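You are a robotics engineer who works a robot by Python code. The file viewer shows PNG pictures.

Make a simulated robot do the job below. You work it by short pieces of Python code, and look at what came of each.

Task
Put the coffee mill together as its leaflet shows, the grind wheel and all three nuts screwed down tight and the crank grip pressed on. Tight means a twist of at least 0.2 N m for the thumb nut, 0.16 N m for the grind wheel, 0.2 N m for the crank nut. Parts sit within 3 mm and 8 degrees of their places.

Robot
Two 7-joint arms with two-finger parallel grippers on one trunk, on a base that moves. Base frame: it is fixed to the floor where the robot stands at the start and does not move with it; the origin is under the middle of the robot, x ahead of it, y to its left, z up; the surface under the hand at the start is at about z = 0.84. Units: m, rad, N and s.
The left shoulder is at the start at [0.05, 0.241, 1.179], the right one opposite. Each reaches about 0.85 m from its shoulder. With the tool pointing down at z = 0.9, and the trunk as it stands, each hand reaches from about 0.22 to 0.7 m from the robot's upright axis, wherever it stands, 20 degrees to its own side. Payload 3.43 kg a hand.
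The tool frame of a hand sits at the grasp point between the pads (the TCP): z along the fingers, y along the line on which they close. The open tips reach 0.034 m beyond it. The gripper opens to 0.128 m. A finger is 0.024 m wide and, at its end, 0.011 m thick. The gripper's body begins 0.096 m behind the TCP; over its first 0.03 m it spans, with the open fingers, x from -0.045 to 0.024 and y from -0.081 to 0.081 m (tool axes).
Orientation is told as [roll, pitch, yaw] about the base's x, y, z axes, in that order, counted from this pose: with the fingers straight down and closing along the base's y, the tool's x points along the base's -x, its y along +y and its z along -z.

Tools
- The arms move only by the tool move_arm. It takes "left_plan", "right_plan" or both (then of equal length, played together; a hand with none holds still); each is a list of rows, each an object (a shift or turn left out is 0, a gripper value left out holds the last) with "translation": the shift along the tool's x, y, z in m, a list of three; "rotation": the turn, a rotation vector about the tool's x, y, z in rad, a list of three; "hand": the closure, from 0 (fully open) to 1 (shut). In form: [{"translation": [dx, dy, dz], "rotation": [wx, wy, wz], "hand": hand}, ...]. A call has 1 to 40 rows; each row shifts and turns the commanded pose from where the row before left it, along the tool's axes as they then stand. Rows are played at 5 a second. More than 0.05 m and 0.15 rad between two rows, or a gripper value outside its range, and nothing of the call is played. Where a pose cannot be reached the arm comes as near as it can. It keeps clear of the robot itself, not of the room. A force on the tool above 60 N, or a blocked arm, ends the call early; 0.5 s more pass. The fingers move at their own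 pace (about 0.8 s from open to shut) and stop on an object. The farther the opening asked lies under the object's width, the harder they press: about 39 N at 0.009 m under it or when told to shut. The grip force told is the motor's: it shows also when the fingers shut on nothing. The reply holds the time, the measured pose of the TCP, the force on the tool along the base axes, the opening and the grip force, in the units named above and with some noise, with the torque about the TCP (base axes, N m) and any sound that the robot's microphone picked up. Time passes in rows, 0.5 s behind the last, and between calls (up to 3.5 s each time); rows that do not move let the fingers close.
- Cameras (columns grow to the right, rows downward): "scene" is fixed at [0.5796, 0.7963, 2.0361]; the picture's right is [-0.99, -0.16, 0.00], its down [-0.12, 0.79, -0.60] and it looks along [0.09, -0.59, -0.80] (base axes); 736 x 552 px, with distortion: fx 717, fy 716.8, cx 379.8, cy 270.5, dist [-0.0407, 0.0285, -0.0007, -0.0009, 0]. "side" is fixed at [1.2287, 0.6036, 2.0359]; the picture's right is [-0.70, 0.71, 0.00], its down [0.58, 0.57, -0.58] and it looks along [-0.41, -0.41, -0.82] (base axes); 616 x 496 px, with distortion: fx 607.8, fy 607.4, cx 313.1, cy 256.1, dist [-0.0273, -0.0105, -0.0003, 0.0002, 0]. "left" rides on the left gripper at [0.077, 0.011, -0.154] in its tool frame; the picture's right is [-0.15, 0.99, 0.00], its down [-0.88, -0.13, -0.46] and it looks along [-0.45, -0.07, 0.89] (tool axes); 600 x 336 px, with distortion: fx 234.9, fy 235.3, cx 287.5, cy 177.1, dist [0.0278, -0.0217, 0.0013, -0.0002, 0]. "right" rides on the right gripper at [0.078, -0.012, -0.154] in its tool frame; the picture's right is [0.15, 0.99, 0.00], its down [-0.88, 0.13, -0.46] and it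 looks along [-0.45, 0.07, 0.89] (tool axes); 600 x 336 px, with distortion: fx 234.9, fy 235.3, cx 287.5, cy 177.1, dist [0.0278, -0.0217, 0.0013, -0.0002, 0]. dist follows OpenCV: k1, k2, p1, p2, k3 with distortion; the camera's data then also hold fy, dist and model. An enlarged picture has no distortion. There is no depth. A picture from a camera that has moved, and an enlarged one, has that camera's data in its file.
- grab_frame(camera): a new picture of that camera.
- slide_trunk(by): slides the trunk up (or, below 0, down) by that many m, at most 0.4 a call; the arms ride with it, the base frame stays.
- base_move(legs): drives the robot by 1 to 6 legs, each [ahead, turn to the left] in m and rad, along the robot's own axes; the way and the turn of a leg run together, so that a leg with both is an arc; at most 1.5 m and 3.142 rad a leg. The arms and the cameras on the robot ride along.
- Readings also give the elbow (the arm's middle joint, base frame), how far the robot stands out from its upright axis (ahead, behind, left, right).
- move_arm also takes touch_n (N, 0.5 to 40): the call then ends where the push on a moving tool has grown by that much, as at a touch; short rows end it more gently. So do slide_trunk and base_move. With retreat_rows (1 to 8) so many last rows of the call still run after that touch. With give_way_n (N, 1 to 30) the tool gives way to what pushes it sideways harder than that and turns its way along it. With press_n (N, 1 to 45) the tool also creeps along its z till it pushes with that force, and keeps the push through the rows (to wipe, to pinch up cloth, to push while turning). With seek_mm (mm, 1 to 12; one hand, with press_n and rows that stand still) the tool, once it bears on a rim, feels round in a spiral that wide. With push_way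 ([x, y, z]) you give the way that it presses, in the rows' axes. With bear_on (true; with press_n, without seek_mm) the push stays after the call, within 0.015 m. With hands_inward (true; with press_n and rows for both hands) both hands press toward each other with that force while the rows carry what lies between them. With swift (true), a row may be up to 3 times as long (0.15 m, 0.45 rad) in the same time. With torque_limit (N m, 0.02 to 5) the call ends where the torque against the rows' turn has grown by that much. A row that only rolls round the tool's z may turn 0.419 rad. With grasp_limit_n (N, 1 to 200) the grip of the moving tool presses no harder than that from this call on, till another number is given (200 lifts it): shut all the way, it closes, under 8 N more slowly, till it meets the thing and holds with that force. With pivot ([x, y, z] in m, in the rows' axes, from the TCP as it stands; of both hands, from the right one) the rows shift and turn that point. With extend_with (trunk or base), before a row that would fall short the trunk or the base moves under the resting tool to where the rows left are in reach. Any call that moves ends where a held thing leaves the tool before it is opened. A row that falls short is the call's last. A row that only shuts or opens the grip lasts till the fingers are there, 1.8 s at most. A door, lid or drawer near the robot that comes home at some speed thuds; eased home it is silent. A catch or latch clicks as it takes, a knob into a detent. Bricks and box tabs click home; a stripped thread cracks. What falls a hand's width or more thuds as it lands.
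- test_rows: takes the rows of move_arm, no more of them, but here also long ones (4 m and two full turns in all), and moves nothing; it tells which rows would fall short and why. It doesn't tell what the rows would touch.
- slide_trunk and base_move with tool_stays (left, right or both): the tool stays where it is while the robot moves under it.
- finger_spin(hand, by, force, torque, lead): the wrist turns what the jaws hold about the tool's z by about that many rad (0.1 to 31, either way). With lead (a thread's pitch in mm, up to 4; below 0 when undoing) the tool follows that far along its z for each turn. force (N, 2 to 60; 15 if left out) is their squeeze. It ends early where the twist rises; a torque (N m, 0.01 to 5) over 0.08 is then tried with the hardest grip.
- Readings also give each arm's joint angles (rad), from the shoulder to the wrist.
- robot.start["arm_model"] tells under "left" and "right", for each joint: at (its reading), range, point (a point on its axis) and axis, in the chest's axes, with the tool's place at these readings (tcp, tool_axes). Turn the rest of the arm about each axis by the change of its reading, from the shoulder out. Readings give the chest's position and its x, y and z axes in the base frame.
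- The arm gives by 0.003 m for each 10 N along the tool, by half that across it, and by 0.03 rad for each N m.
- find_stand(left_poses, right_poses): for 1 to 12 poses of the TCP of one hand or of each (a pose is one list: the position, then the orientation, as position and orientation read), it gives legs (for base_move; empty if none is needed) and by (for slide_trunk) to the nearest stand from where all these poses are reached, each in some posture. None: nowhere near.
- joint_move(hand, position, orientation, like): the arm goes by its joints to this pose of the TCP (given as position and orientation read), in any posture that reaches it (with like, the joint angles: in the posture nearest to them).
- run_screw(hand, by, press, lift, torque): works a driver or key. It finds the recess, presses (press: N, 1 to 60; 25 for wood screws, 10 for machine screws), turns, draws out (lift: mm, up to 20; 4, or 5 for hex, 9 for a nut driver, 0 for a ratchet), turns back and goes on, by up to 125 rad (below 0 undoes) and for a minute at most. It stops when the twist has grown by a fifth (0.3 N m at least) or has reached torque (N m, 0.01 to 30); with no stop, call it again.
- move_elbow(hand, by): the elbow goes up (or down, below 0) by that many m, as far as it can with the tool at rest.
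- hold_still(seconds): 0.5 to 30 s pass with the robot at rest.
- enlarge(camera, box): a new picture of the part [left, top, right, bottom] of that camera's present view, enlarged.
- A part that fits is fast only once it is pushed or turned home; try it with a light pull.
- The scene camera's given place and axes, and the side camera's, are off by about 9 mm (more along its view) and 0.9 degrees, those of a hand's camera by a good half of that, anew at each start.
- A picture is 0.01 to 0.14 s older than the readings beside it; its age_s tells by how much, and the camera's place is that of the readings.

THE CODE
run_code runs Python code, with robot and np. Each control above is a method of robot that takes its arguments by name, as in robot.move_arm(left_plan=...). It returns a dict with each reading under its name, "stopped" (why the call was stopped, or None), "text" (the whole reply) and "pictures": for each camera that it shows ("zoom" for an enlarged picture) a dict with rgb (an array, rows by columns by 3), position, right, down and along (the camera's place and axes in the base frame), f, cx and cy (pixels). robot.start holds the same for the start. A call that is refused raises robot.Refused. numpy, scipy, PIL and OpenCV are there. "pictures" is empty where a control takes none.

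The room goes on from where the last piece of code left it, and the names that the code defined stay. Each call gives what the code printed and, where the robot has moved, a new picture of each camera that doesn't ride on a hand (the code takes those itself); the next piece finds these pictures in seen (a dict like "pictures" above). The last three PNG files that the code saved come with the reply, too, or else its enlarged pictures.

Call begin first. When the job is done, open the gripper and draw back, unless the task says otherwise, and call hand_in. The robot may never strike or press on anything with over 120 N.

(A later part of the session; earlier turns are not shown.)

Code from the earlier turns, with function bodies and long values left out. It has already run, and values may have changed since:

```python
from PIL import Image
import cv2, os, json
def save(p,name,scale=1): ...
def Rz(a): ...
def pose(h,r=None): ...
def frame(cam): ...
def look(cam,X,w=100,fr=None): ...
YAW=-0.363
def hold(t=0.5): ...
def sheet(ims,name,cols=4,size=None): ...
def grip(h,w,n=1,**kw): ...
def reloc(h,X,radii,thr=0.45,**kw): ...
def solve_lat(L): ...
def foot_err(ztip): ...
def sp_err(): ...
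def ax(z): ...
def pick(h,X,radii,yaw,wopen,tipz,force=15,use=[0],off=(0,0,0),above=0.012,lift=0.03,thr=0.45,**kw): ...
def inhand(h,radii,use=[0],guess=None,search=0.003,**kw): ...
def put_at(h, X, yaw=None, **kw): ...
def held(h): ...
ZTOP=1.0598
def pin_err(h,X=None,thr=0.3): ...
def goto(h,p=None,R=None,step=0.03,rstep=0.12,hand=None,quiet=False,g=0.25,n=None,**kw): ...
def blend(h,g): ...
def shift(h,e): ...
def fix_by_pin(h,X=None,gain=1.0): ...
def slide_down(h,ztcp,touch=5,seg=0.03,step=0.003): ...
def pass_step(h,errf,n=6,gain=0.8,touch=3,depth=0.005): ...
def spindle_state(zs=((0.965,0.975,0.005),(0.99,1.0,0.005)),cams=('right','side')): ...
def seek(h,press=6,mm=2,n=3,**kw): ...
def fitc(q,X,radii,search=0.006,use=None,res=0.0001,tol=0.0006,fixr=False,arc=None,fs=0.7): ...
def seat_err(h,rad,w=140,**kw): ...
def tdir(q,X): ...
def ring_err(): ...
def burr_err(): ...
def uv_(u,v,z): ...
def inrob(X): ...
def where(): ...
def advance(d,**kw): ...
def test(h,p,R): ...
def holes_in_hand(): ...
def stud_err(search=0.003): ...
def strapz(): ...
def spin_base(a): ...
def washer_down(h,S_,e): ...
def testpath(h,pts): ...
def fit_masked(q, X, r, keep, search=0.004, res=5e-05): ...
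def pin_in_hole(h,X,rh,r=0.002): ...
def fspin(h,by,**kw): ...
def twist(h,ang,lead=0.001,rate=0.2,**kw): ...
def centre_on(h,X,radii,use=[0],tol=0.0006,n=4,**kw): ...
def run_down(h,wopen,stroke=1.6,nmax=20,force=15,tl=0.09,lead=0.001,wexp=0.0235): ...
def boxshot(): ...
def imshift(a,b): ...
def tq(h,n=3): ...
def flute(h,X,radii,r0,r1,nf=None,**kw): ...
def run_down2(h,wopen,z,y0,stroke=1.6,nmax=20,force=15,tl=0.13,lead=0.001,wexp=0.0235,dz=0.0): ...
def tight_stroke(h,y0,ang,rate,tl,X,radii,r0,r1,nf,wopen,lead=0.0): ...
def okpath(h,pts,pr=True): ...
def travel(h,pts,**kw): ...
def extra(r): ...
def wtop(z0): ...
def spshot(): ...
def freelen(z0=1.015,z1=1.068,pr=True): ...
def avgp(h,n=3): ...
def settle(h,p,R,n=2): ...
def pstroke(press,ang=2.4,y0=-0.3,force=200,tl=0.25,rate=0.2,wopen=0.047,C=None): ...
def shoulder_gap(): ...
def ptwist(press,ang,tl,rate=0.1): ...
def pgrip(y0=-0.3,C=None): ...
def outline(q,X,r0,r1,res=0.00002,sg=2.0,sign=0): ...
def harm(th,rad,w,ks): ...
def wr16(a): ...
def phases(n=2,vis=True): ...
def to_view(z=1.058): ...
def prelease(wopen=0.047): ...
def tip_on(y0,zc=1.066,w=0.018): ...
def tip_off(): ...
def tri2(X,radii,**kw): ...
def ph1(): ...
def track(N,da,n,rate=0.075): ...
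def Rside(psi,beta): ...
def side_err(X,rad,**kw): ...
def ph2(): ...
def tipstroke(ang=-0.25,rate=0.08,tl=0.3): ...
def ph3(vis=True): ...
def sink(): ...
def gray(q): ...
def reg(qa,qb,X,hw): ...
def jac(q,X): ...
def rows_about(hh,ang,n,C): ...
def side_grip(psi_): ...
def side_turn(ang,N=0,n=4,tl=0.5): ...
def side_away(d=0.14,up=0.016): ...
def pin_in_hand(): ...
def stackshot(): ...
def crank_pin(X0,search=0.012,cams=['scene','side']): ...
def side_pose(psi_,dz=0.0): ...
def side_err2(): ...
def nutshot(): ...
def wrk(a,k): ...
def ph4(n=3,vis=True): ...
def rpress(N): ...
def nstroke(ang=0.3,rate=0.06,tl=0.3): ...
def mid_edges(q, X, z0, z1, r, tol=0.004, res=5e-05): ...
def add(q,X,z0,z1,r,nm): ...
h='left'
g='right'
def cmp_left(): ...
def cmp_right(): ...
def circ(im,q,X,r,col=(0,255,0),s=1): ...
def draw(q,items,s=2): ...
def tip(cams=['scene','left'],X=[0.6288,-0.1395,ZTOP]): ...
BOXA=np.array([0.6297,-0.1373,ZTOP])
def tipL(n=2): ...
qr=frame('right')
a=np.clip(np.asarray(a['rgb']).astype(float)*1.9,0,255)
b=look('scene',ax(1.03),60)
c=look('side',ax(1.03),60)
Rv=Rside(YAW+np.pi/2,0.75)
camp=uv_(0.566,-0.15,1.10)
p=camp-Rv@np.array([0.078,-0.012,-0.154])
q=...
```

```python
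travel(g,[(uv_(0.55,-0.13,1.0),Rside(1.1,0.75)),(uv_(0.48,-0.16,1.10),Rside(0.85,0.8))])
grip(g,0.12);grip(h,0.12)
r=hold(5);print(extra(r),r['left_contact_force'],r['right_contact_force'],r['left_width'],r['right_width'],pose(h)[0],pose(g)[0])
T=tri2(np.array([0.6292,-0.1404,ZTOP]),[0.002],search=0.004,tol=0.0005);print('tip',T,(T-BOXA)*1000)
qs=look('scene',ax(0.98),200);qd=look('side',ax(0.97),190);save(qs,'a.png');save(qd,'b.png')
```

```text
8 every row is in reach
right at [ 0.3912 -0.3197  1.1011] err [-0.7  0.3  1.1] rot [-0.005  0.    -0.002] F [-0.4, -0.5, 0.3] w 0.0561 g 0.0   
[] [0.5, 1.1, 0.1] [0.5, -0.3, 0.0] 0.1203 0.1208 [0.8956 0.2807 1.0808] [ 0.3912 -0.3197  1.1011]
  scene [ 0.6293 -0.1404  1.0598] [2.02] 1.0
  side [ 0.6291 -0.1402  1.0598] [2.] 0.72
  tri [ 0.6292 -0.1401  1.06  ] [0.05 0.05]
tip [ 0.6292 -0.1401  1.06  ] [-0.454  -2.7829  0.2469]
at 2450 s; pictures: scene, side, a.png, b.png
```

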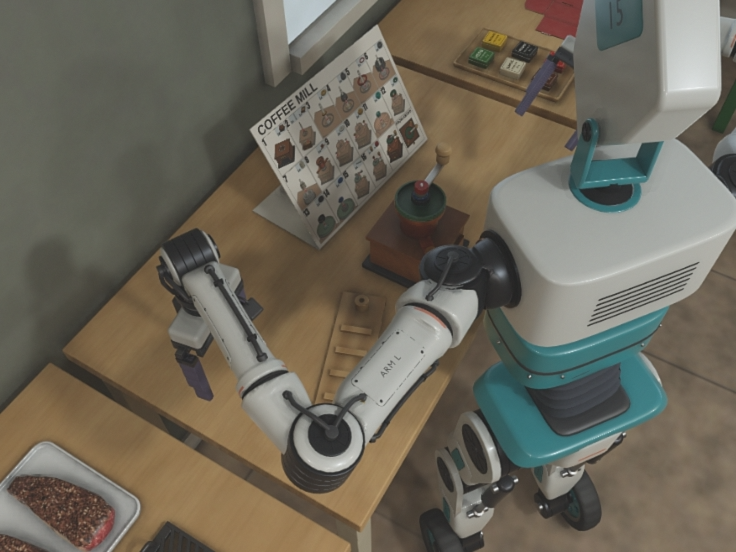

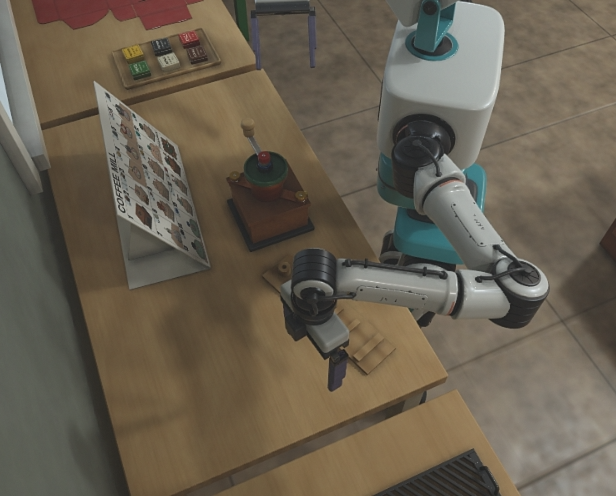

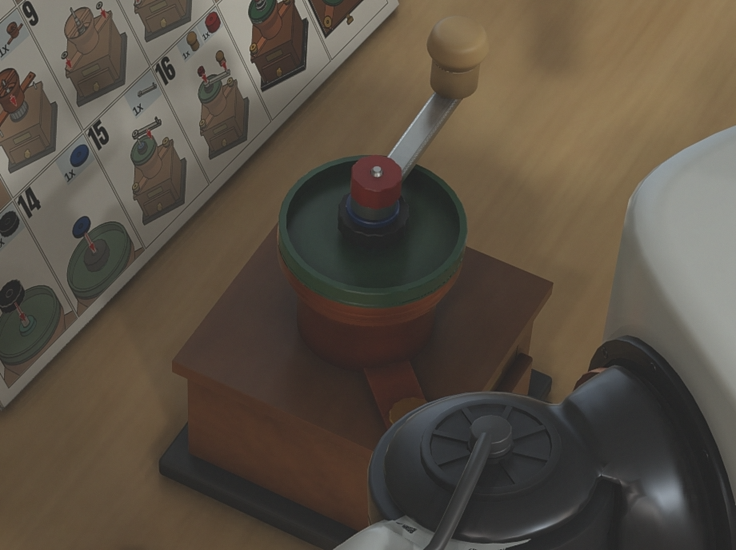

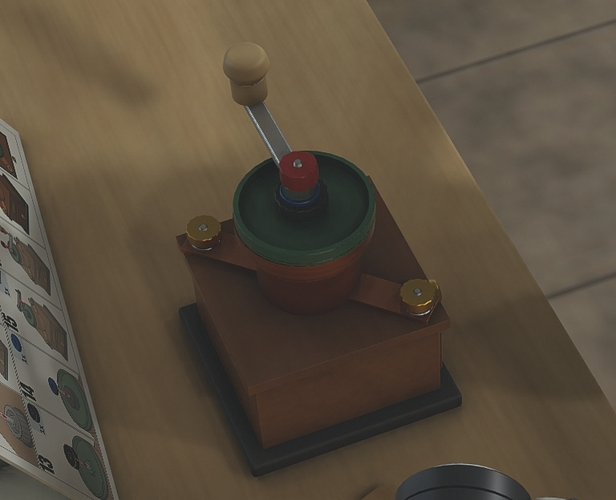

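Request:
hand_in()

```text
Handed in.
```

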